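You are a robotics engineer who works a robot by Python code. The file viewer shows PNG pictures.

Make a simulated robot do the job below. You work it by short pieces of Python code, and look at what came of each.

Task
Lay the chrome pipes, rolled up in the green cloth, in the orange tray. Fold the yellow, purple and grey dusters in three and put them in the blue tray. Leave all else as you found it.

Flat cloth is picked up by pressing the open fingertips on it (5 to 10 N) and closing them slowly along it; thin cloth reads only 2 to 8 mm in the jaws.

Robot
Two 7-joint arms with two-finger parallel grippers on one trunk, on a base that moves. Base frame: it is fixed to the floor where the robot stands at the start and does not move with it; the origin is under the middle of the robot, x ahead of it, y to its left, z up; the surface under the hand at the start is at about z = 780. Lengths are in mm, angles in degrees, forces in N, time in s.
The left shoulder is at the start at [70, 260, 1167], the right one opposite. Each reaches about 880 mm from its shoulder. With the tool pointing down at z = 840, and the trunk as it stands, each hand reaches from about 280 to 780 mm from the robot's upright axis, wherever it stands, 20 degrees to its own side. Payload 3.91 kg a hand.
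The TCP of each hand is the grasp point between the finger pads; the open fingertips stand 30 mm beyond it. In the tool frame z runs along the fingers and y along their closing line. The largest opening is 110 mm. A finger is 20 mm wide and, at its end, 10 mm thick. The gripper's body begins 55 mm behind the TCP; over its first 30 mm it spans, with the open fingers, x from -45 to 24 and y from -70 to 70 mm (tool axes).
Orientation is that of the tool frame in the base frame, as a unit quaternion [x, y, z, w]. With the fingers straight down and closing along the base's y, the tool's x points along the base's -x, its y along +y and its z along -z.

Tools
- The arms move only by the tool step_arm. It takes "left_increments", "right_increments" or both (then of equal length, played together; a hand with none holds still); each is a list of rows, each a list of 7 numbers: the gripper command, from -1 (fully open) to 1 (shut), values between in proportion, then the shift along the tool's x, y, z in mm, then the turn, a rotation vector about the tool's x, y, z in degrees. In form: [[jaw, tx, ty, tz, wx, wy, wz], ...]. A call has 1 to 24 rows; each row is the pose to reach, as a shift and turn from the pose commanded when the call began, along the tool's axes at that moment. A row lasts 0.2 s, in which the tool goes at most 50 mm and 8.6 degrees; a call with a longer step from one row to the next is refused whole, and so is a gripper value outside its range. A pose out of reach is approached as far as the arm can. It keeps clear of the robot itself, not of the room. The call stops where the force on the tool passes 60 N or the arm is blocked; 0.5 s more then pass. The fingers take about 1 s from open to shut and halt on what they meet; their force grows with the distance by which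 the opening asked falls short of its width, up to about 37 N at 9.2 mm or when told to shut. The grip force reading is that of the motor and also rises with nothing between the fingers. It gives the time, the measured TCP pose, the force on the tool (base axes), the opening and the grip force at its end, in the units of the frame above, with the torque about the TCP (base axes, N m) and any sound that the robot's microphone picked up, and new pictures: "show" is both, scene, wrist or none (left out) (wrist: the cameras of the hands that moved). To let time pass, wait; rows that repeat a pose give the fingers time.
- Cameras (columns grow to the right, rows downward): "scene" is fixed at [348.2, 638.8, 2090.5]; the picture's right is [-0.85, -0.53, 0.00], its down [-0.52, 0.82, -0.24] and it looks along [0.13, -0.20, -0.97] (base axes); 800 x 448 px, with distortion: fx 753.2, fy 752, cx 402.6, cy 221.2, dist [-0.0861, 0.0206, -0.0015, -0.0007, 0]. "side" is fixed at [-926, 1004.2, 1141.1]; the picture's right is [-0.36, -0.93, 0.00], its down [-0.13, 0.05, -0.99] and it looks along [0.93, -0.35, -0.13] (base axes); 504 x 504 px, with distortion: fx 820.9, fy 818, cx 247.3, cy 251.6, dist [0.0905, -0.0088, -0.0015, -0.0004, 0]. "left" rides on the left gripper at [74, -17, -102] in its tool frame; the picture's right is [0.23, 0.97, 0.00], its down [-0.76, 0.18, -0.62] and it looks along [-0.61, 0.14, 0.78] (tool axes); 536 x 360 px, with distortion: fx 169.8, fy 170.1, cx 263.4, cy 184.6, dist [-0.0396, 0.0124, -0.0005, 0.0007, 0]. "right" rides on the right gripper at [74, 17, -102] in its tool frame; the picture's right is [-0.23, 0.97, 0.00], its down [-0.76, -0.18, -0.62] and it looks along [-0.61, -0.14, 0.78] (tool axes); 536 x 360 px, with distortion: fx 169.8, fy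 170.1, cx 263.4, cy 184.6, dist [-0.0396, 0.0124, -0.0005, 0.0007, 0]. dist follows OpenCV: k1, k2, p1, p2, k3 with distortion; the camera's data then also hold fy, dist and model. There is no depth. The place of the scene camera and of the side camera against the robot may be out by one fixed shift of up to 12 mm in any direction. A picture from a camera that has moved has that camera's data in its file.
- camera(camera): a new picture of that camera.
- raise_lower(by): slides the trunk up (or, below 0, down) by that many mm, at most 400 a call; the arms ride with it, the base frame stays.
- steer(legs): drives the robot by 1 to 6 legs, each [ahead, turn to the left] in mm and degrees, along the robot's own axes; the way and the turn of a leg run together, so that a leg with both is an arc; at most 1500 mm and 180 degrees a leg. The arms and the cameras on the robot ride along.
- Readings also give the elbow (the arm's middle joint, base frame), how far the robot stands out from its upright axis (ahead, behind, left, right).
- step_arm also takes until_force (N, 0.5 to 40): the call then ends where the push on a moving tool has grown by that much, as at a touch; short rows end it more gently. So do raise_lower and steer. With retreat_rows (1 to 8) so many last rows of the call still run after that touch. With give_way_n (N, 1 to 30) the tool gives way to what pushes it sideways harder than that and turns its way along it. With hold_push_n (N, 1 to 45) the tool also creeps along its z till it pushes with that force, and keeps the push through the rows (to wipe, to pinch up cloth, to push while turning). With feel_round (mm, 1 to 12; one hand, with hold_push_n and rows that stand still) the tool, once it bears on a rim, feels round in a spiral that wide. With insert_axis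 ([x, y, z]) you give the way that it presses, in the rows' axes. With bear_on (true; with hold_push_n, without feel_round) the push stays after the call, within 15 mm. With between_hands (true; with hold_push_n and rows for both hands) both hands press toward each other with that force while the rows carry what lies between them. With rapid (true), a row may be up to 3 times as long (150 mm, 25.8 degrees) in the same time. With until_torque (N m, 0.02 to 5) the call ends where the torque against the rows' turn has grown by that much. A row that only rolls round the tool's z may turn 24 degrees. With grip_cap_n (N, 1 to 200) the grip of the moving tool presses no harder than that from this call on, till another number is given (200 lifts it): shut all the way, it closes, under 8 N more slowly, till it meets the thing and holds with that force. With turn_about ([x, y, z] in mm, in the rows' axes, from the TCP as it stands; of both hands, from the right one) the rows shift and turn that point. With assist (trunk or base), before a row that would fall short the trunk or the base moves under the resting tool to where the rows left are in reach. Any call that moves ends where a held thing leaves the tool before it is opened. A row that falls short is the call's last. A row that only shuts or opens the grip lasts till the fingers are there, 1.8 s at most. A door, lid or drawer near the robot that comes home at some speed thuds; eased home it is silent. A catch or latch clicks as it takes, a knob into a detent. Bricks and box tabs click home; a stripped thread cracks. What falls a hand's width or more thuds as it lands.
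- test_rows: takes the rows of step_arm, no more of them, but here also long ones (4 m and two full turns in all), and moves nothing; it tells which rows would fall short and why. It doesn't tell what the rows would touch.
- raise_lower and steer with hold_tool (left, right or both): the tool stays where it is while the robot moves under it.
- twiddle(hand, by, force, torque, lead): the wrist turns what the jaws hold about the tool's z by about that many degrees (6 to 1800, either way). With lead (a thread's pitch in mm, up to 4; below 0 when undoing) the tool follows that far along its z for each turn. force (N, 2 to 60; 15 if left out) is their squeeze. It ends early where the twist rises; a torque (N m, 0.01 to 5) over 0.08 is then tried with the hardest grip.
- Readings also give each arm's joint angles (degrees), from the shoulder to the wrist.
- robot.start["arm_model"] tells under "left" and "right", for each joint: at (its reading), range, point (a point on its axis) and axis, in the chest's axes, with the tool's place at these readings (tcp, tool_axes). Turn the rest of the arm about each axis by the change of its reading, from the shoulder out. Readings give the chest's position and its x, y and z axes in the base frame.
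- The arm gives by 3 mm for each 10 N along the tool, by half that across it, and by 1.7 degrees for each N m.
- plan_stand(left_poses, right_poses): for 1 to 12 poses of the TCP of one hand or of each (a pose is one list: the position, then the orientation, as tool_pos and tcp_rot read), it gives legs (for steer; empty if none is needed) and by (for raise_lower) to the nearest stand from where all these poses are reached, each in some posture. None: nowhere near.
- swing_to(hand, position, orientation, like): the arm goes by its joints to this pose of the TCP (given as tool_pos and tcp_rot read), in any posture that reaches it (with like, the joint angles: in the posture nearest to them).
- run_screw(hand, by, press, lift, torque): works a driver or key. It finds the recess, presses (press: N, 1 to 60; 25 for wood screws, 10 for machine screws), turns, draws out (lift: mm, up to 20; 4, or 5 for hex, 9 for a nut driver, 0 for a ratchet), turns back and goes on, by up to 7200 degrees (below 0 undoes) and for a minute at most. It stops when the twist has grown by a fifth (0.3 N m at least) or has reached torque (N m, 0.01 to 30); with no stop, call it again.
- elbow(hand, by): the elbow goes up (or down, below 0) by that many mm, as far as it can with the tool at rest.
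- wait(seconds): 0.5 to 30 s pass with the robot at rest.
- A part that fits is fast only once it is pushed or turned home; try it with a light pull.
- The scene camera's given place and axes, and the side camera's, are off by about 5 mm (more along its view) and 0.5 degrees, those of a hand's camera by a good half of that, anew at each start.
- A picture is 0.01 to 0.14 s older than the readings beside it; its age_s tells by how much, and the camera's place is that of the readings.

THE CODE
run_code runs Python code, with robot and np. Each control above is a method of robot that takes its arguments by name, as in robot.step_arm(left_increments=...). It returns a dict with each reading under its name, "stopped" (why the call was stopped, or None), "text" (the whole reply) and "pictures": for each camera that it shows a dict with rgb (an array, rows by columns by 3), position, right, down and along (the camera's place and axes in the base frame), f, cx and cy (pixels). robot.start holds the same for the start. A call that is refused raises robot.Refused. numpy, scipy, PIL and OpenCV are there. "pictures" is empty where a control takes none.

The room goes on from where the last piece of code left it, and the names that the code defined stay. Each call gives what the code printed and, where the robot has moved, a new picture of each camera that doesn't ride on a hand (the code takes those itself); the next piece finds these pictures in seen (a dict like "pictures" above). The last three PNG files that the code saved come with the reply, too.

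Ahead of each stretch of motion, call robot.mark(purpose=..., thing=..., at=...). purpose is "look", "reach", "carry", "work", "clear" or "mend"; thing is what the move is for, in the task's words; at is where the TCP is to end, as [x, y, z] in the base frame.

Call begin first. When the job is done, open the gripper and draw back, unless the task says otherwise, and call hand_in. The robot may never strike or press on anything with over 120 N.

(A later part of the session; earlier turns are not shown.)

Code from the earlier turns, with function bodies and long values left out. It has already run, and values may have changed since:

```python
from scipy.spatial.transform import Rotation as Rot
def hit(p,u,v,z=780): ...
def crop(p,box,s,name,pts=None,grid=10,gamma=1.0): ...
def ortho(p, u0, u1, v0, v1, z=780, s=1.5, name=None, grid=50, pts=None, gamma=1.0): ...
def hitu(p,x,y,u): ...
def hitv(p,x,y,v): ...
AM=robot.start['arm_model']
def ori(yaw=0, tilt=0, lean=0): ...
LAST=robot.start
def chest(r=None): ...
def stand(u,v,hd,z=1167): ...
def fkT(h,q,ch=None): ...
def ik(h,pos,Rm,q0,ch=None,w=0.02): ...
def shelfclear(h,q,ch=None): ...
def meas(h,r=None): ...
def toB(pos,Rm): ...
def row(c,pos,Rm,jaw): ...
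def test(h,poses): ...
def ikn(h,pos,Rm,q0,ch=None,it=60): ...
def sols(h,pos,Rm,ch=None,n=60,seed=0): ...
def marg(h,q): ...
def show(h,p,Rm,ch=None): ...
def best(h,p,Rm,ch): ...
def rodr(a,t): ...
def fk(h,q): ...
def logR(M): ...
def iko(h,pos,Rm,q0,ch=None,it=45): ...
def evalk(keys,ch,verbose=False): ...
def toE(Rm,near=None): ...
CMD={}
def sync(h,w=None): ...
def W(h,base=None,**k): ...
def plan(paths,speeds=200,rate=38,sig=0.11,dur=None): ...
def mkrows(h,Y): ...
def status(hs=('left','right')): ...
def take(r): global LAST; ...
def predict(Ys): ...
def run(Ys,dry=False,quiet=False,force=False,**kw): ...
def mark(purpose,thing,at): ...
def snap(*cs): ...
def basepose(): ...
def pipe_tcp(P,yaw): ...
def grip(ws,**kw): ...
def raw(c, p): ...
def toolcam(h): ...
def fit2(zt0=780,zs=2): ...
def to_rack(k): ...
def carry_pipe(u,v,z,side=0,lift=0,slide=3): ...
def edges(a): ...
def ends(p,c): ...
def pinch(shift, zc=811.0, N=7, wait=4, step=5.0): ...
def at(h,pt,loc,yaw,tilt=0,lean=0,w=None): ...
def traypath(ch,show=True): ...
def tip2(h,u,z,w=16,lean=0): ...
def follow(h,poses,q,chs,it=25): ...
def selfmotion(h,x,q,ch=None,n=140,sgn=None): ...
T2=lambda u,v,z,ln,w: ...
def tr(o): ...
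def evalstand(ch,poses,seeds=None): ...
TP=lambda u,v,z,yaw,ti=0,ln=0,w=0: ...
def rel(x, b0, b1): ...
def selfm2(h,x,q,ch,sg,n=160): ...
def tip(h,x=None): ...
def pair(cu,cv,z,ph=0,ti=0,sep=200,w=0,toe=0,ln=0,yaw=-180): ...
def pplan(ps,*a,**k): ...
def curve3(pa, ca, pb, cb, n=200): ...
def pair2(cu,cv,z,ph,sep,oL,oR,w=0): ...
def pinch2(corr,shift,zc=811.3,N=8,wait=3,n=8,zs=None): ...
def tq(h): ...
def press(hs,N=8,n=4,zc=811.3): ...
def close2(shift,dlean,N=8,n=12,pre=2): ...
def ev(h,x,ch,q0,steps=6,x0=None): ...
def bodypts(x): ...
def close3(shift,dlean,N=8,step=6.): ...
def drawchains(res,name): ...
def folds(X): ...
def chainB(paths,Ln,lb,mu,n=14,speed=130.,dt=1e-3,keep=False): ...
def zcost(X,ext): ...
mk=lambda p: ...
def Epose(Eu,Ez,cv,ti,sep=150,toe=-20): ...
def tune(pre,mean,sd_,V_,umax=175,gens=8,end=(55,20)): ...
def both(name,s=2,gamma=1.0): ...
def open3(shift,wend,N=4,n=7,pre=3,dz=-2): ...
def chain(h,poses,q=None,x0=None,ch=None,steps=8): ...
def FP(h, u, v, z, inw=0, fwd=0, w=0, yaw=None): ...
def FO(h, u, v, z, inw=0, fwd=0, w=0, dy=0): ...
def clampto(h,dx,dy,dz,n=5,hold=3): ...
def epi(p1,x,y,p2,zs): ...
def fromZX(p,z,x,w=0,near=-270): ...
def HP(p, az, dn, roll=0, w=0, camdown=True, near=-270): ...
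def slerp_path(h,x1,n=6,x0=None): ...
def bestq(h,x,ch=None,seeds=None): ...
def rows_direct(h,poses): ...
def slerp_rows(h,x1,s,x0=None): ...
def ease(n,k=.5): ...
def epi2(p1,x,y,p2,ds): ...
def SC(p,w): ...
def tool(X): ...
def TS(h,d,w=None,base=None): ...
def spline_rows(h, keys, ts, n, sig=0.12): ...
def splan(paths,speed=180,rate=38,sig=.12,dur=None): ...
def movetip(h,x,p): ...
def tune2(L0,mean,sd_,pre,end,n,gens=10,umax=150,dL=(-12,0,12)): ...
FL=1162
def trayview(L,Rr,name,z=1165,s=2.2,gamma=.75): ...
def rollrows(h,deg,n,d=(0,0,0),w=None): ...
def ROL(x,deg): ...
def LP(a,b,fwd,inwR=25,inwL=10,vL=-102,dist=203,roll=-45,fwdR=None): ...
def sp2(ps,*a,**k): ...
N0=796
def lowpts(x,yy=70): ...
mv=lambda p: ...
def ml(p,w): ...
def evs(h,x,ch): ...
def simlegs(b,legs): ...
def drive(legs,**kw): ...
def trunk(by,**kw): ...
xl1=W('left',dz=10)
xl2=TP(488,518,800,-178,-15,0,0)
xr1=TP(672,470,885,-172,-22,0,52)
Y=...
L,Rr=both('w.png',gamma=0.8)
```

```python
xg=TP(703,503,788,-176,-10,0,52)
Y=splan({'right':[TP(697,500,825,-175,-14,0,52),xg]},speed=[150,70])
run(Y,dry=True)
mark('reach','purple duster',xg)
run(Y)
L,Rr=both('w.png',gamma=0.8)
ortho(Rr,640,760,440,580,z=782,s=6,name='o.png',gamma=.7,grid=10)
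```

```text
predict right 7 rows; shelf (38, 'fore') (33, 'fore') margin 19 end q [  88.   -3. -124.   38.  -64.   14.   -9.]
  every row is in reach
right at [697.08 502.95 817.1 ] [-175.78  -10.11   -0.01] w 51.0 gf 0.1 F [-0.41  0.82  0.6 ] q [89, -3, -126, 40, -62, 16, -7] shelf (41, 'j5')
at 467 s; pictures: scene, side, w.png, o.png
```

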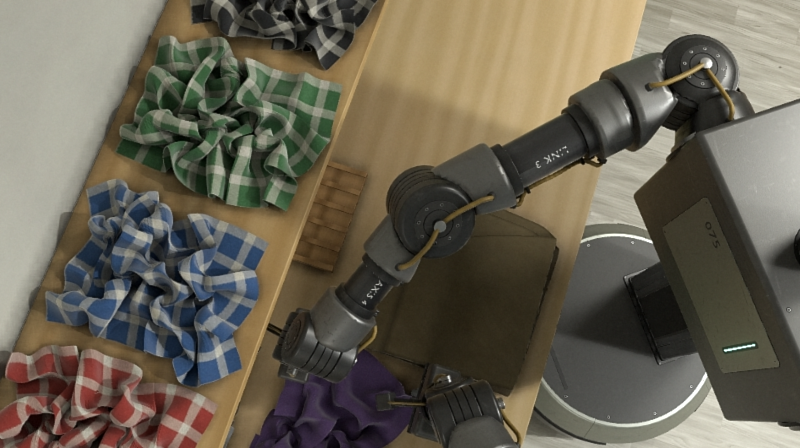

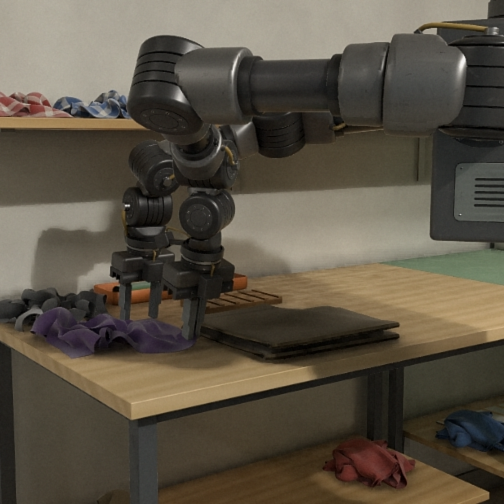

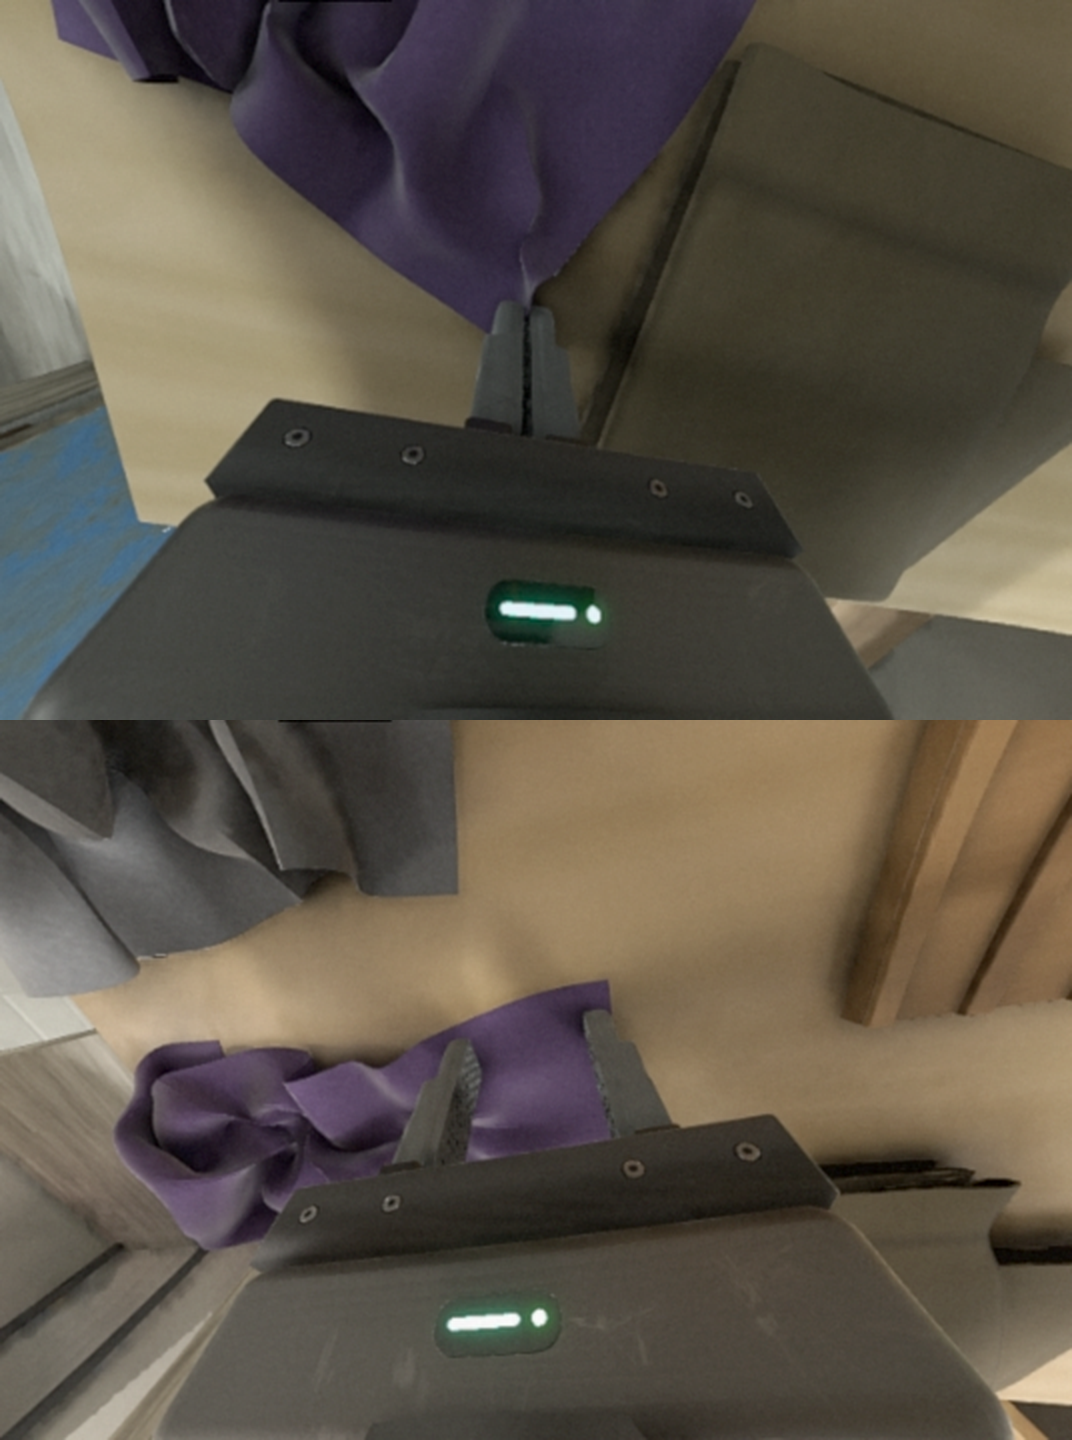

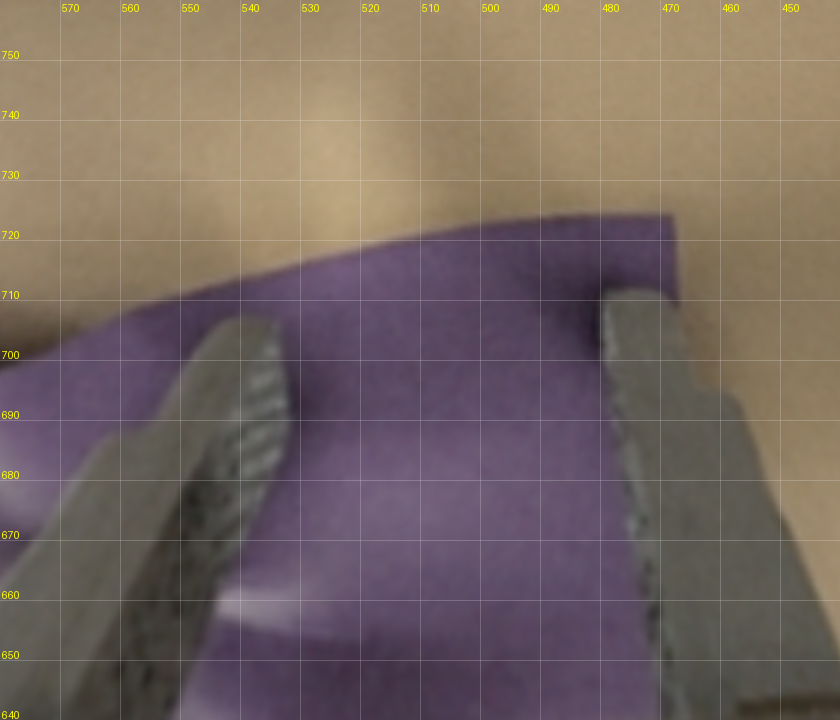

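```python
print(tq('right'))
press(['right'],N=8,n=4,zc=811.3)
print(tq('right'))
```

```text
(array([-0.12, -0.04, -0.01]), array([-0.4,  0.8,  0.6]))
right at [698.17 503.19 812.5 ] [-175.78  -10.22    0.  ] w 51.0 gf 0.1 F [-0.46 -0.2   9.8 ] q [88, -4, -127, 38, -62, 17, -8] shelf (45, 'j5')
(array([-0.11,  0.03,  0.  ]), array([-0.5, -0.2,  9.8]))
at 468 s; pictures: scene, side
```

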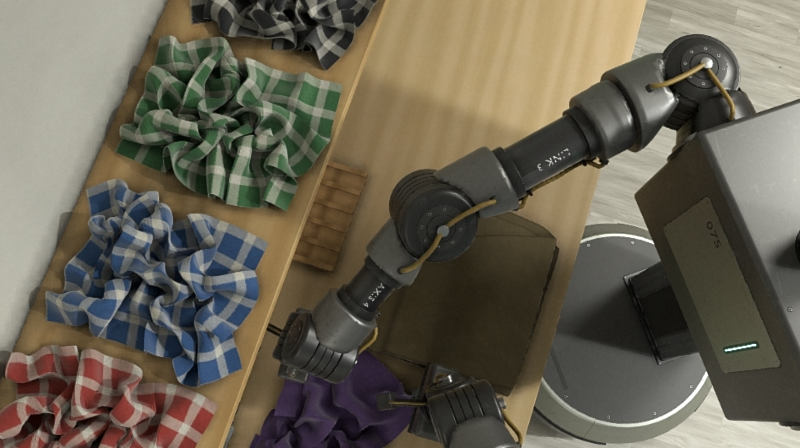

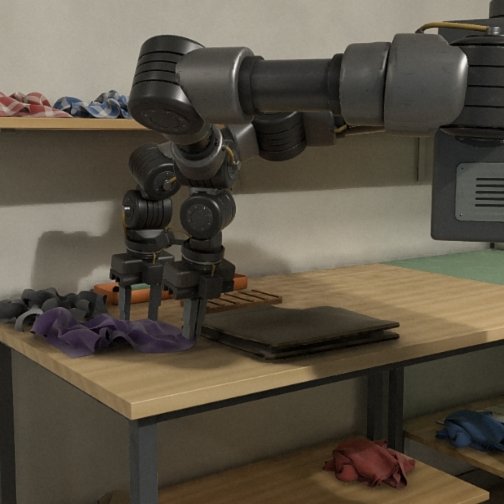

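```python
r=close3({'right':(-1.5,20)},{'right':0},N=8)
L,Rr=both('w.png',gamma=0.8)
```

```text
right at [696.92 522.25 812.4 ] [-175.89  -10.     -0.04] w 2.1 gf 37.2 F [-0.87 -1.43  8.9 ] q [85, -11, -135, 25, -61, 27, -10] shelf (58, 'j5')
t 470.2 [(array([-0.17,  0.05,  0.01]), array([-0.9, -1.4,  8.9]))]
at 470 s; pictures: scene, side, w.png
```

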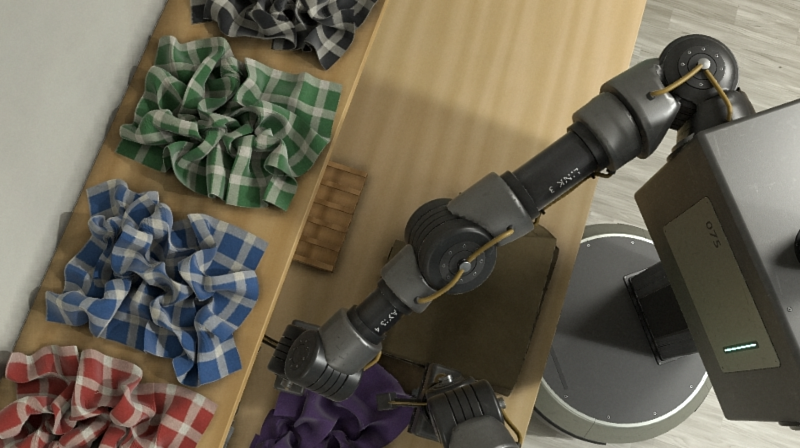

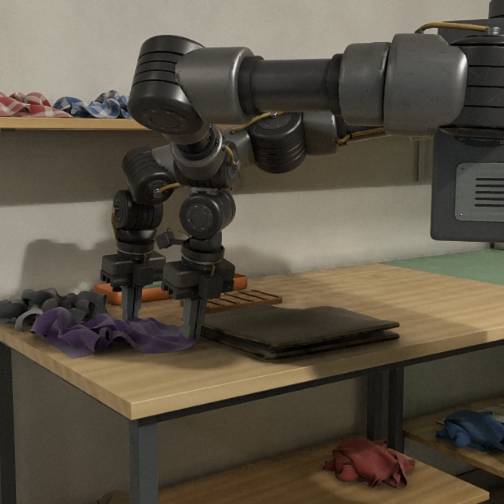

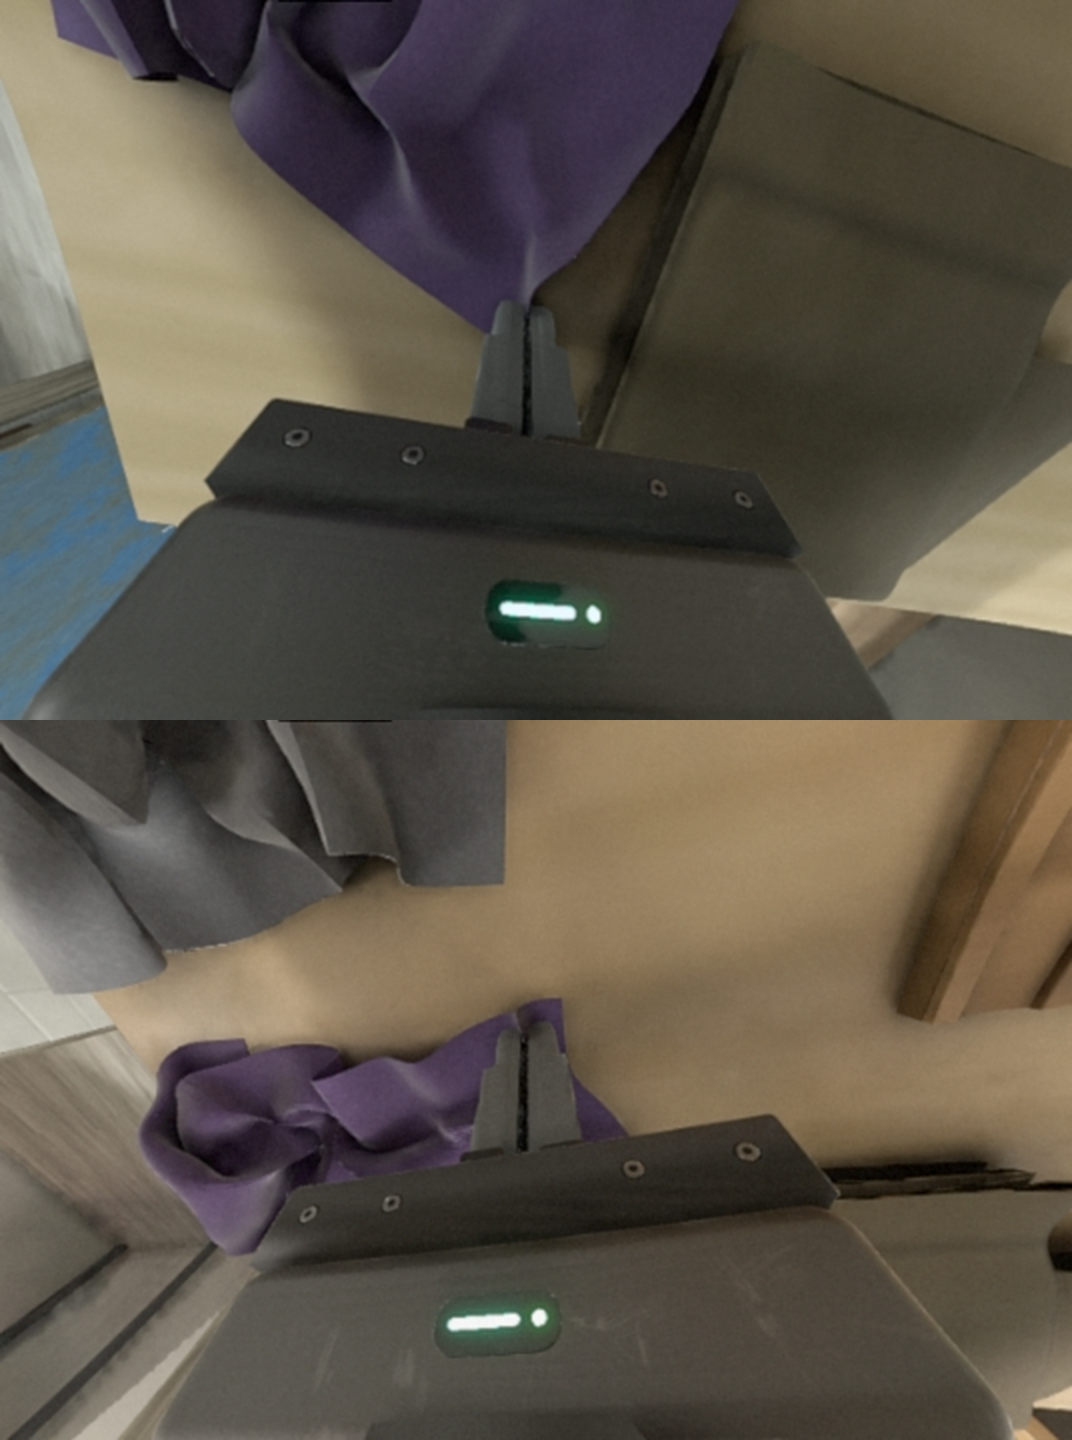

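```python
bN=basepose();bT=np.array([123.8,-52.8,-12.4])
print(bN, tip('left'),tip('right'))
P0={'left':W('left',dz=8),'right':W('right',dz=14)}
P1={'left':TP(470,525,850,-186,-15,-3),'right':TP(668,492,835,-186,-18,-3)}
P2={'left':TP(430,530,960,-205,-12,-15),'right':TP(612,428,932,-205,-8,-15)}
P3={h:rel(FO(h,570,v,z,inw,35),bT,bN) for h,v,z,inw in (('left',-103,1090,8),('right',-326,1060,8))}
for h in P3: print(tip(h,P3[h]).round(),P3[h].round())
for h in ('left','right'): chain(h,[p[h] for p in (P0,P1,P2,P3)])
print(N0,FL)
```

```text
[ 58.38 202.4   36.59] [488. 518. 800.] [702.5  522.67 780.66]
[ 389.  506. 1090.] [ 375.  496. 1114. -221.   -8.  -35.    0.]
[ 557.  360. 1060.] [ 549.  344. 1084. -221.    8.  -35.    0.]
   left [488. 518. 808.] [-178.  -15.    0.] m 26 26 q [94, 3, -115, 94, -57, -10, -35] elb [ 268.  672. 1193.] shelf (225, 'fore')
   left [470. 525. 850.] [-186.  -15.   -3.] m 26 27 q [101, 5, -116, 101, -57, -8, -38] elb [ 257.  679. 1239.] shelf (240, 'j5')
   left [430. 530. 960.] [-205.  -12.  -15.] m 26 26 q [121, 4, -117, 117, -58, -2, -43] elb [ 226.  651. 1362.] shelf (258, 'body')
   left [ 389.  506. 1090.] [-221.   -8.  -35.] m 11 11 q [145, 0, -111, 133, -61, 0, -40] elb [ 160.  560. 1484.] shelf (304, 'body')
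   right [702. 523. 795.] [-176.  -10.   -0.] m 11 13 q [87, -10, -133, 28, -62, 25, -9] elb [ 514.  323. 1140.] shelf (48, 'j5')
   right [668. 492. 835.] [-186.  -18.   -3.] m 17 19 q [97, 2, -123, 68, -65, 1, 21] elb [ 565.  273. 1212.] shelf (71, 'j5')
   right [612. 428. 932.] [-205.   -8.  -15.] m 20 24 q [114, 17, -121, 104, -60, -1, 58] elb [ 599.  172. 1315.] shelf (84, 'j5')
   right [ 557.  360. 1060.] [-221.    8.  -35.] m 6 6 q [132, 37, -116, 138, -56, -12, 85] elb [ 593.   19. 1383.] shelf (114, 'body')
796 1162
at 470 s; pictures: none, as the robot has not moved
```

```python
P2={'left':TP(445,530,920,-202,-12,-12),'right':TP(628,440,895,-202,-8,-12)}
P3={h:rel(FO(h,600,v,z,inw,30),bT,bN) for h,v,z,inw in (('left',-103,1010,8),('right',-326,982,8))}
for h in ('left','right'): chain(h,[p[h] for p in (P0,P1,P2,P3)])
Y=sp2([P0,P1,P2,P3],speed=[50,130,170,170])
print([round(np.linalg.norm(tip('left',a)-tip('right',b))) for a,b in zip(Y['left'],Y['right'])])
run(Y,dry=True)
# lay poses check
c0,R0_=chest();print(c0)
dc=Rot.from_euler('z',-bN[2],degrees=True).as_matrix()@(c0-np.r_[bN[:2],0]);print(dc)
RTr=Rot.from_euler('z',bT[2],degrees=True).as_matrix();chT=(np.r_[bT[:2],0]+RTr@dc+[0,0,245],RTr)
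N0=783;FL=1172
Lp=[(128,395,55),(126,372,55),(99,343,50),(20,265,40),(-4,237,38),(100,176,40),(153,98,44),(100,85,34),(46,50,23),(29,18,18)]
Rp=[(130,357,55),(128,336,55),(101,308,50),(23,230,40),(-2,203,38),(84,142,40),(135,64,40),(98,50,28),(66,32,12),(55,10,0)]
qL=np.array([128,2,-114,120,-60,0,-40.]);qR=np.array([120,25,-120,120,-58,-5,75.])
for h,Pp,v,q in (('left',Lp,-103,qL),('right',Rp,-335,qR)):
    x0=rel(P3[h],bN,bT);x0[2]+=245
    chain(h,[FO(h,N0+a-14*np.sin(np.radians(f)),v,FL+z,8,f) for a,z,f in Pp],q=q,x0=x0,ch=chT)
```

```text
left [488. 518. 808.] [-178.  -15.    0.] m 26 26 q [94, 3, -115, 94, -57, -10, -35] elb [ 268.  672. 1193.] shelf (225, 'fore')
   left [470. 525. 850.] [-186.  -15.   -3.] m 26 27 q [101, 5, -116, 101, -57, -8, -38] elb [ 257.  679. 1239.] shelf (240, 'j5')
   left [445. 530. 920.] [-202.  -12.  -12.] m 26 26 q [114, 4, -118, 111, -58, -4, -45] elb [ 244.  660. 1320.] shelf (255, 'body')
   left [ 409.  529. 1010.] [-221.   -8.  -30.] m 15 15 q [132, 0, -118, 129, -60, -9, -45] elb [ 211.  603. 1421.] shelf (278, 'body')
   right [702. 523. 795.] [-176.  -10.   -0.] m 11 13 q [87, -10, -133, 28, -62, 25, -9] elb [ 514.  323. 1140.] shelf (48, 'j5')
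   right [668. 492. 835.] [-186.  -18.   -3.] m 17 19 q [97, 2, -123, 68, -65, 1, 21] elb [ 565.  273. 1212.] shelf (71, 'j5')
   right [628. 440. 895.] [-202.   -8.  -12.] m 19 24 q [108, 15, -121, 96, -60, 0, 49] elb [ 604.  189. 1280.] shelf (59, 'upper')
   right [577. 382. 982.] [-221.    8.  -30.] m 15 15 q [117, 35, -115, 129, -55, -16, 76] elb [ 625.   56. 1319.] shelf (74, 'upper')
[215, 214, 210, 205, 201, 201, 203, 207, 212, 217, 223, 225]
 predict left 12 rows; shelf (227, 'j5') (226, 'fore') margin 15 end q [ 131.    0. -118.  129.  -60.   -9.  -45.]
 predict right 12 rows; shelf (-3, 'upper') (40, 'fore') margin 12 end q [ 117.   35. -115.  129.  -55.  -16.   76.]
  every row is in reach
[  59.91  200.27 1180.6 ]
[  -0.04   -2.62 1180.6 ]
   left [ 900. -103. 1567.] [-270.   -8.  -55.] m 20 22 q [135, 4, -118, 59, -62, 4, -114] elb [ 520.  121. 1682.] shelf (349, 'body')
   left [ 898. -103. 1544.] [-270.   -8.  -55.] m 22 23 q [134, 5, -117, 64, -61, 0, -111] elb [ 527.  130. 1677.] shelf (326, 'body')
   left [ 871. -103. 1515.] [-270.   -8.  -50.] m 22 22 q [135, 6, -119, 71, -62, 4, -105] elb [ 522.  137. 1683.] shelf (307, 'body')
   left [ 794. -103. 1437.] [-270.   -8.  -40.] m 22 23 q [137, 9, -120, 90, -61, 6, -89] elb [ 517.  155. 1691.] shelf (248, 'body')
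   left [ 770. -103. 1409.] [-270.   -8.  -38.] m 23 23 q [136, 9, -120, 96, -61, 5, -84] elb [ 519.  158. 1689.] shelf (224, 'body')
   left [ 874. -103. 1348.] [-270.   -8.  -40.] m 23 25 q [121, 9, -118, 76, -59, -3, -102] elb [ 579.  145. 1605.] shelf (158, 'body')
   left [ 926. -103. 1270.] [-270.   -8.  -44.] m 25 28 q [106, 10, -111, 67, -56, -17, -114] elb [ 613.  142. 1519.] shelf (73, 'body')
   left [ 875. -103. 1257.] [-270.   -8.  -34.] m 26 26 q [111, 10, -116, 73, -58, -5, -105] elb [ 605.  141. 1547.] shelf (78, 'body')
   left [ 824. -103. 1222.] [-270.   -8.  -23.] m 25 25 q [111, 10, -118, 78, -59, 4, -99] elb [ 604.  142. 1548.] shelf (60, 'body')
   left [ 808. -103. 1190.] [-270.   -8.  -18.] m 25 26 q [108, 9, -118, 77, -58, 7, -99] elb [ 610.  140. 1530.] shelf (35, 'body')
   right [ 902. -335. 1529.] [-270.    8.  -55.] m 21 33 q [123, 10, -107, 49, -49, 11, 35] elb [ 442. -433. 1622.] shelf (312, 'body')
   right [ 900. -335. 1508.] [-270.    8.  -55.] m 34 35 q [121, 13, -106, 54, -49, 7, 35] elb [ 443. -448. 1612.] shelf (291, 'body')
   right [ 873. -335. 1480.] [-270.    8.  -50.] m 34 34 q [122, 15, -108, 61, -50, 8, 40] elb [ 434. -462. 1617.] shelf (273, 'body')
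   right [ 797. -335. 1402.] [-270.    8.  -40.] m 31 31 q [124, 22, -111, 83, -53, 7, 52] elb [ 410. -505. 1617.] shelf (215, 'body')
   right [ 772. -335. 1375.] [-270.    8.  -38.] m 31 31 q [123, 25, -112, 90, -53, 4, 55] elb [ 404. -519. 1611.] shelf (193, 'body')
   right [ 858. -335. 1314.] [-270.    8.  -40.] m 31 34 q [110, 18, -108, 68, -50, 2, 41] elb [ 460. -484. 1541.] shelf (127, 'body')
   right [ 909. -335. 1236.] [-270.    8.  -40.] m 33 33 q [98, 10, -104, 48, -46, 2, 28] elb [ 494. -441. 1469.] shelf (49, 'body')
   right [ 874. -335. 1222.] [-270.    8.  -28.] m 29 29 q [102, 6, -114, 43, -53, 17, 33] elb [ 499. -415. 1489.] shelf (55, 'body')
   right [ 846. -335. 1204.] [-270.    8.  -12.] m 0 0 q [101, -7, -147, 25, -43, 57, 46] elb [ 512. -343. 1472.] shelf (60, 'body')
   right [ 838. -335. 1182.] [-270.    8.    0.] m -99 -99 q [98, -8, -171, 23, 0, 76, 86] elb [ 514. -351. 1449.] shelf (50, 'body')
at 470 s; pictures: scene, side
```

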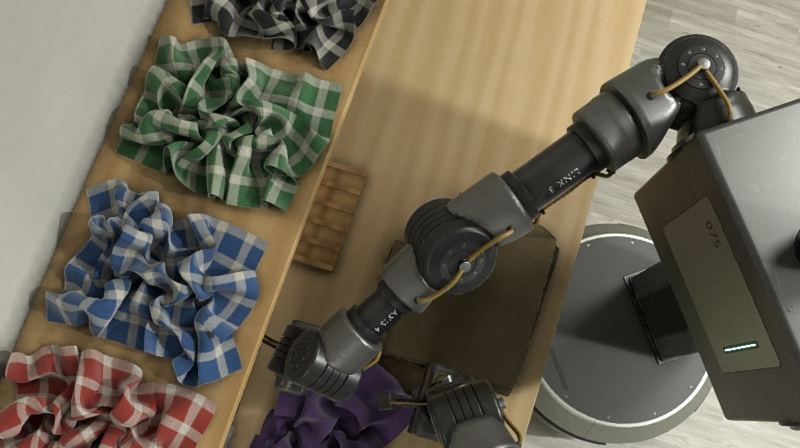

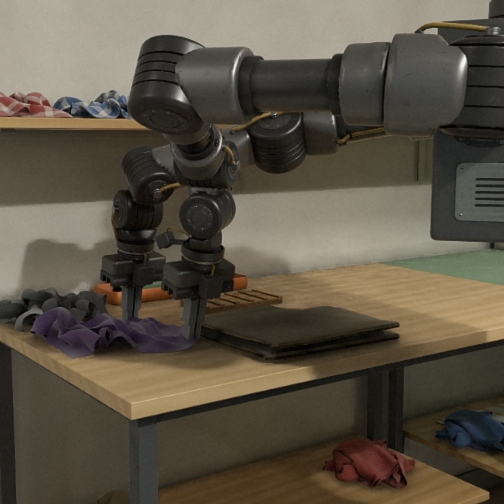

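```python
def pred2(h,Yh):
    q=np.array(LAST[h+'_joint angles'],float);q2=q.copy()
    for y in Yh:
        q,e=ikn(h,y[:3],ori(*y[3:6]),q);q2,e2=iko(h,y[:3],ori(*y[3:6]),q2,it=14)
        print(tip(h,y).round(),shelfclear(h,q),fkT(h,q)[2][3].round(),marg(h,q),'|',shelfclear(h,q2),fkT(h,q2)[2][3].round(),marg(h,q2))
P1={'left':TP(462,530,850,-186,-15,-3),'right':TP(660,502,835,-186,-18,-3)}
P2={'left':TP(420,560,930,-204,-12,-12),'right':TP(605,470,905,-204,-8,-12)}
P3={'left':TP(395,565,1005,-216,-8,-25),'right':TP(570,432,977,-216,4,-25)}
Y=sp2([P0,P1,P2,P3],speed=[50,130,170,170])
pred2('right',Y['right']);pred2('left',Y['left'][-3:])
print([round(np.linalg.norm(tip('left',a)-tip('right',b))) for a,b in zip(Y['left'],Y['right'])])
```

```text
[702. 523. 783.] (57, 'fore') [ 508.  327. 1128.] 12 | (58, 'j5') [ 510.  326. 1130.] 12
[701. 522. 791.] (49, 'fore') [ 515.  322. 1138.] 14 | (50, 'j5') [ 516.  322. 1139.] 14
[693. 518. 803.] (41, 'fore') [ 537.  305. 1157.] 18 | (42, 'fore') [ 537.  305. 1158.] 18
[678. 511. 818.] (49, 'j5') [ 556.  285. 1173.] 15 | (54, 'j5') [ 554.  288. 1182.] 18
[662. 503. 834.] (63, 'fore') [ 568.  271. 1186.] 11 | (71, 'j5') [ 561.  278. 1207.] 18
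[644. 493. 855.] (55, 'upper') [ 581.  254. 1198.] 8 | (70, 'upper') [ 569.  264. 1234.] 19
[626. 482. 878.] (42, 'upper') [ 594.  232. 1210.] 6 | (72, 'upper') [ 577.  245. 1261.] 21
[609. 471. 901.] (31, 'upper') [ 607.  209. 1219.] 4 | (77, 'upper') [ 585.  222. 1285.] 23
[595. 459. 926.] (20, 'upper') [ 619.  180. 1228.] 4 | (82, 'upper') [ 594.  191. 1305.] 25
[583. 446. 951.] (13, 'upper') [ 629.  150. 1235.] 5 | (87, 'upper') [ 603.  158. 1319.] 27
[573. 436. 970.] (11, 'upper') [ 635.  128. 1241.] 5 | (92, 'upper') [ 608.  132. 1329.] 28
[570. 432. 977.] (11, 'upper') [ 636.  120. 1243.] 5 | (94, 'upper') [ 609.  123. 1332.] 26
[404. 563. 978.] (279, 'body') [ 202.  680. 1361.] 18 | (279, 'body') [ 201.  668. 1378.] 20
[397. 565. 998.] (284, 'body') [ 196.  672. 1380.] 17 | (284, 'body') [ 192.  653. 1403.] 17
[ 395.  565. 1005.] (287, 'body') [ 193.  668. 1386.] 16 | (287, 'body') [ 188.  647. 1411.] 16
[215, 215, 211, 206, 202, 200, 202, 206, 210, 215, 220, 222]
at 470 s; pictures: none, as the robot has not moved
```

```python
mark('carry','purple duster',P3['left'])
run(Y)
L,Rr=both('w.png',gamma=0.8)
```

```text
left at [ 384.86  560.09 1031.6 ] [-216.25   -7.77  -24.51] w 1.8 gf 36.9 F [ 0.15  0.17 -0.3 ] q [125, 10, -112, 127, -67, -5, -50] shelf (285, 'body')
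right at [ 563.43  420.87 1002.5 ] [-216.07    4.02  -25.02] w 2.1 gf 36.9 F [-0.61  0.05  0.3 ] q [107, 27, -100, 117, -70, -10, 72] shelf (38, 'upper')
at 473 s; pictures: scene, side, w.png
```

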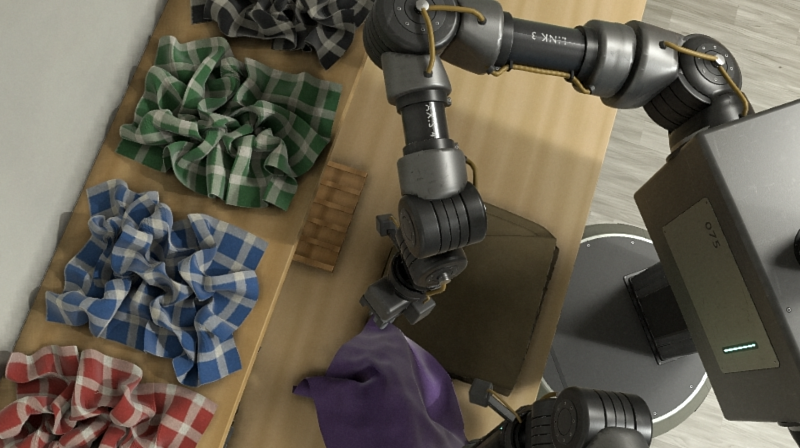

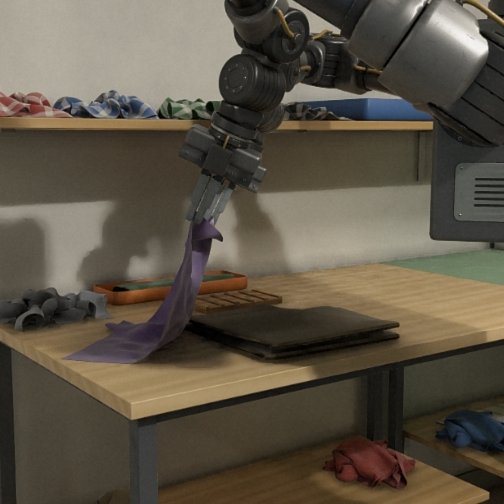

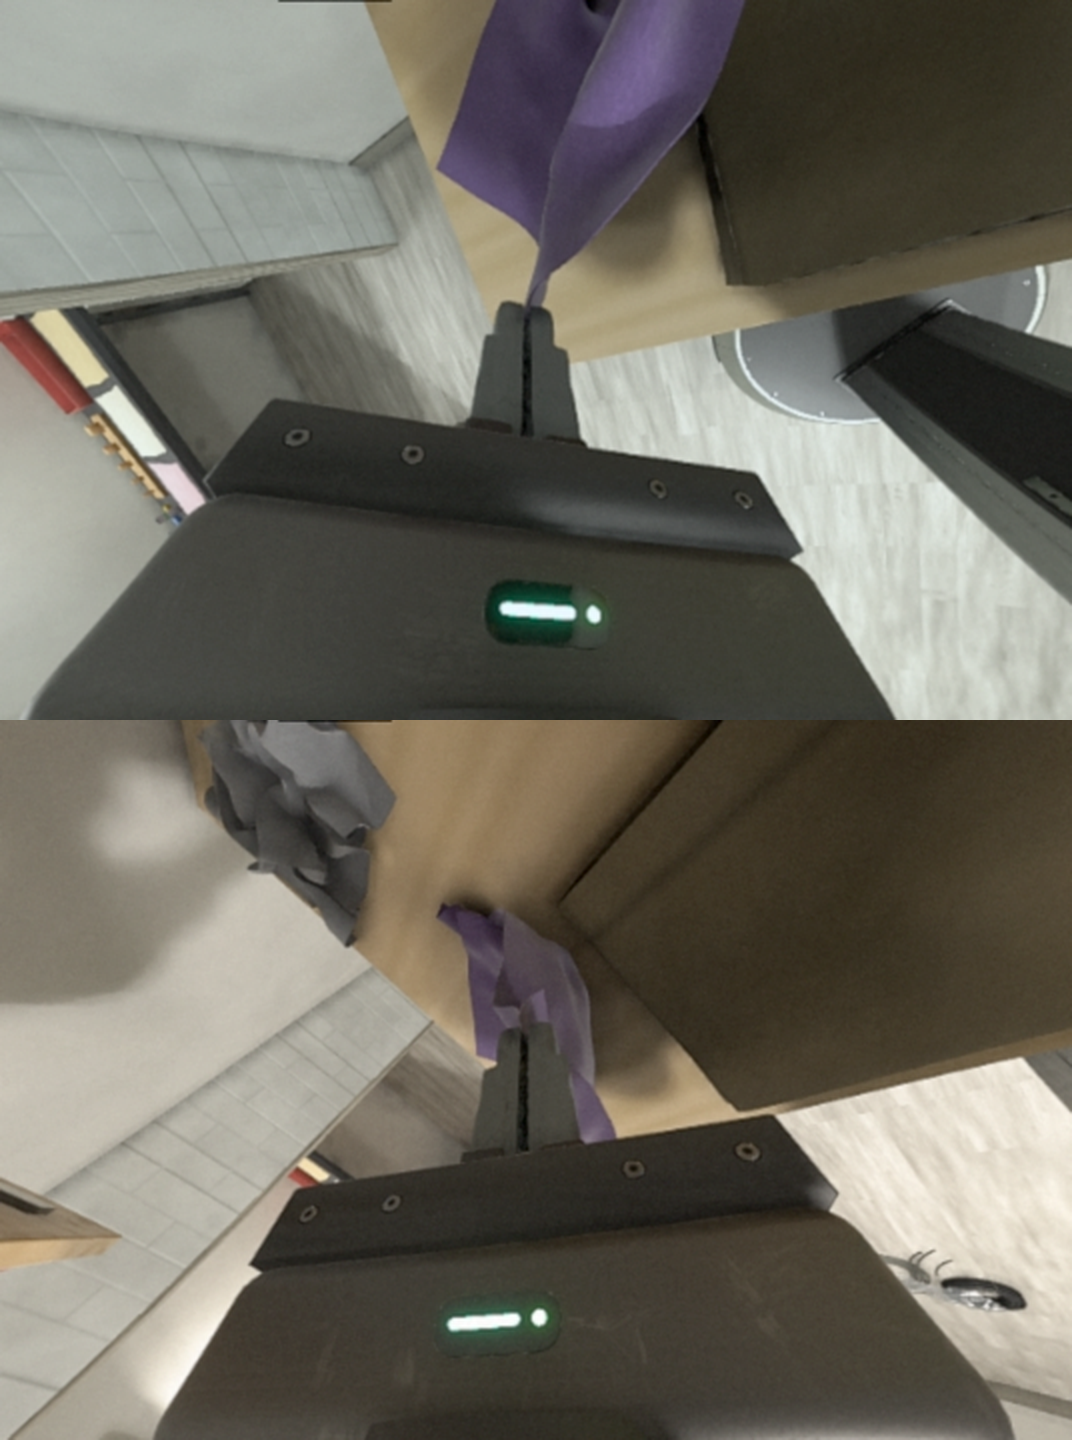

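```python
mark('carry','purple duster',W('left',dz=245))
trunk(245)
L,Rr=both('w.png',gamma=0.8)
print(tip('left'),tip('right'),np.linalg.norm(tip('left')-tip('right')))
print(simlegs(basepose(),[[0,-130],[156,0],[136,81]]))
```

```text
t 476.7 chest [  61.  201. 1426.]
[ 395.41  567.47 1248.41] [ 570.    432.97 1219.08] 222.32541088415178
[[ 58.4 202.4  36.6]
 [ 58.4 202.4 -93.4]
 [ 49.1  46.7 -93.4]
 [124.5 -53.  -12.4]]
at 477 s; pictures: scene, side, w.png
```

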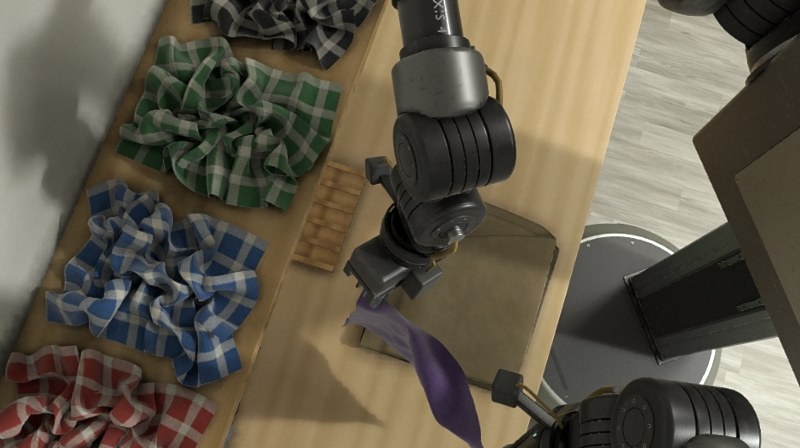

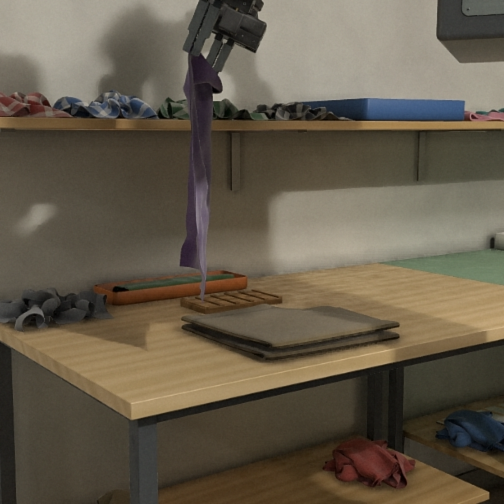

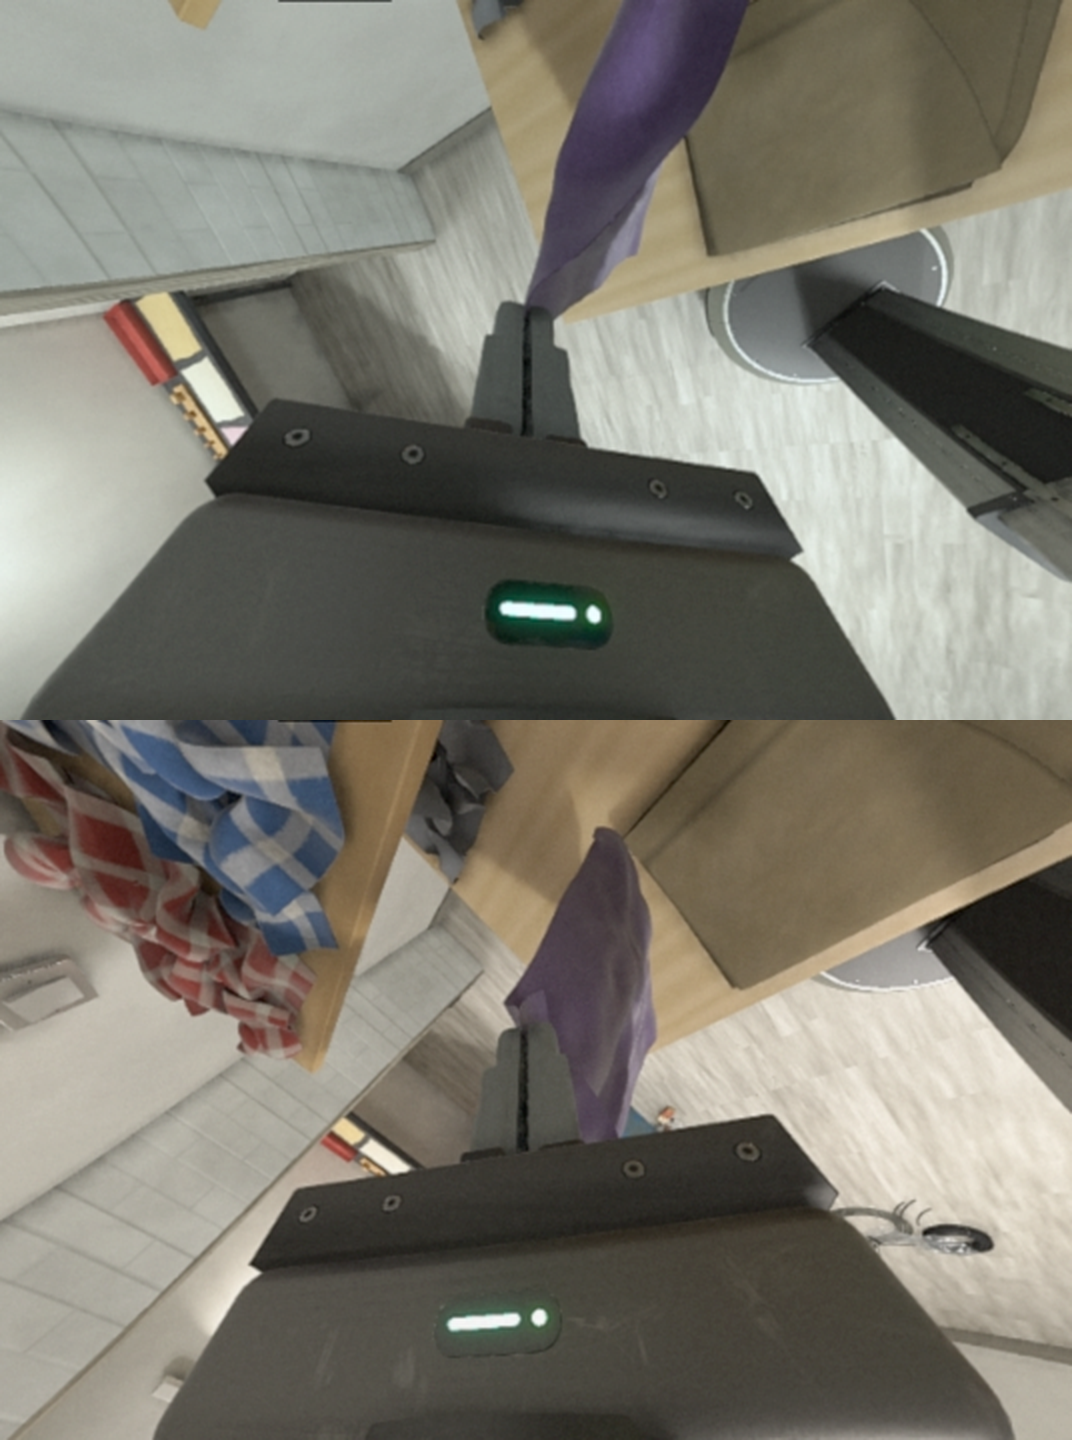

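```python
bN=basepose()
def lay_eval(hd,zc=1426,inwL=8,inwR=8,N0=783,FL=1172,pos=(124,-53),verbose=False):
    b=np.array([pos[0],pos[1],hd]);Rb=Rot.from_euler('z',hd,degrees=True).as_matrix();ch=(np.r_[b[:2],zc]+Rb@np.array([0,-2.6,0]),Rb);res=[]
    for h,Pp,v,inw in (('left',Lp,-103,inwL),('right',Rp,-335,inwR)):
        x0=rel(CMD[h],bN,b);q=np.array(LAST[h+'_joint angles'],float);ms=[]
        for a,z,f in Pp:
            x=FO(h,N0+a-14*np.sin(np.radians(f)),v,FL+z,inw,f);m,me,q,p=ev(h,x,ch,q,steps=5,x0=x0);x0=x;ms.append(me)
        res.append(ms)
    return res
for hd in (-12,-7,-2,3):
    for inwR in (0,8):
        print(hd,inwR,lay_eval(hd,inwR=inwR))
print({k:LAST[k] for k in LAST if 'stand' in k})
```

```text
-12 0 [[22, 23, 22, 23, 23, 25, 28, 26, 26, 26], [30, 31, 29, 27, 27, 30, 30, 26, -5, -99]]
-12 8 [[22, 23, 22, 23, 23, 25, 28, 26, 26, 26], [34, 35, 33, 31, 31, 34, 34, 30, 1, -99]]
-7 0 [[19, 21, 22, 24, 25, 25, 25, 25, 25, 24], [29, 30, 28, 26, 25, 29, 32, 27, 15, -23]]
-7 8 [[19, 21, 22, 24, 25, 25, 25, 25, 25, 24], [33, 34, 32, 29, 29, 33, 37, 31, 19, -17]]
-2 0 [[9, 13, 15, 20, 21, 17, 16, 17, 17, 16], [27, 28, 26, 23, 23, 27, 32, 26, 19, -11]]
-2 8 [[9, 13, 15, 20, 21, 17, 16, 17, 17, 16], [31, 32, 30, 27, 26, 32, 36, 30, 23, -5]]
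3 0 [[-1, 2, 6, 14, 15, 9, 4, 7, 8, 7], [25, 25, 24, 21, 20, 25, 31, 25, 19, 7]]
3 8 [[-1, 2, 6, 14, 15, 9, 4, 7, 8, 7], [29, 29, 27, 24, 23, 30, 35, 29, 23, 10]]
{'stands out': [570.0, 280.0, 380.0, 470.0]}
at 477 s; pictures: none, as the robot has not moved
```

```python
for hd in (-2,0,2):
    for inwL in (8,15,22):
        print(hd,inwL,lay_eval(hd,inwL=inwL,inwR=8,N0=778))
print(AM['left']['range'],AM['right']['range'])
```

```text
-2 8 [[10, 13, 16, 20, 21, 18, 17, 17, 17, 17], [31, 31, 30, 27, 26, 31, 36, 30, 23, -1]]
-2 15 [[18, 20, 22, 26, 27, 24, 22, 23, 23, 23], [31, 31, 30, 27, 26, 31, 36, 30, 23, -1]]
-2 22 [[23, 25, 27, 32, 33, 29, 27, 28, 29, 28], [31, 31, 30, 27, 26, 31, 36, 30, 23, -1]]
0 8 [[6, 10, 12, 18, 19, 15, 13, 14, 14, 13], [30, 31, 29, 26, 25, 31, 36, 30, 23, 5]]
0 15 [[14, 17, 19, 24, 25, 21, 19, 20, 20, 20], [30, 31, 29, 26, 25, 31, 36, 30, 23, 5]]
0 22 [[20, 22, 24, 29, 30, 26, 23, 25, 26, 25], [30, 31, 29, 26, 25, 31, 36, 30, 23, 5]]
2 8 [[2, 6, 9, 15, 17, 11, 8, 10, 11, 10], [29, 30, 28, 24, 24, 30, 35, 30, 23, 11]]
2 15 [[10, 13, 16, 21, 23, 18, 15, 16, 17, 16], [29, 30, 28, 24, 24, 30, 35, 30, 23, 11]]
2 22 [[16, 19, 21, 27, 28, 23, 20, 22, 22, 22], [29, 30, 28, 24, 24, 30, 35, 30, 23, 11]]
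[[-66.0, 170.0], [-23.0, 147.0], [-147.0, 147.0], [2.0, 144.0], [-84.0, 84.0], [-115.0, 115.0], [-172.0, 172.0]] [[-66.0, 170.0], [-23.0, 147.0], [-147.0, 147.0], [2.0, 144.0], [-84.0, 84.0], [-115.0, 115.0], [-172.0, 172.0]]
at 477 s; pictures: none, as the robot has not moved
```

```python
from scipy.optimize import least_squares
def simf(b,legs):
    b=np.array(b,float)
    for a,t in legs:
        for i in range(40):
            hd=np.radians(b[2]+t/80);b+=np.array([a/40*np.cos(hd),a/40*np.sin(hd),t/40])
    return b
bT=np.array([123,-53,1.])
f=lambda x:simf(bN,[[0,x[0]],[x[1],0],[125,bT[2]-bN[2]-x[0]]])[:2]-bT[:2]
s=least_squares(f,[-130,156]);legs=[[0,float(s.x[0])],[float(s.x[1]),0],[125,float(bT[2]-bN[2]-s.x[0])]]
print(np.round(legs,1));print(simlegs(bN,legs))
for h in ('left','right'): print(tip(h,rel(CMD[h],bN,bT)).round(), np.linalg.norm(tip(h)[:2]-bN[:2]))
```

```text
[[   0.  -130.5]
 [ 175.2    0. ]
 [ 125.    94.9]]
[[ 58.4 202.4  36.6]
 [ 58.4 202.4 -93.9]
 [ 46.4  27.6 -93.9]
 [123.  -53.    1. ]]
[ 610.   48. 1248.] 496.8570731718702
[ 673. -163. 1219.] 561.1739589547213
at 477 s; pictures: none, as the robot has not moved
```

```python
mark('carry','purple duster',rel(CMD['left'],bN,bT))
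drive(legs)
L,Rr=both('w.png',gamma=0.8)
print(tip('left'),tip('right'),np.linalg.norm(tip('left')-tip('right')));status()
```

```text
t 487.8 base [137.4 -54.3   3.3]
[ 617.63   65.49 1249.35] [ 688.77 -143.39 1219.79] 222.63706643889444
left at [ 604.45   64.97 1276.3 ] [-249.44   -7.93  -24.92] w 1.8 gf 37.1 F [ 0.36  0.22 -0.2 ] q [125, 10, -113, 128, -67, -6, -49] shelf (147, 'body')
right at [ 677.65 -149.83 1246.9 ] [-249.65    4.15  -25.04] w 2.1 gf 37.1 F [-0.61  0.46  0.5 ] q [107, 27, -100, 117, -69, -10, 72] shelf (88, 'body')
at 488 s; pictures: scene, side, w.png
```

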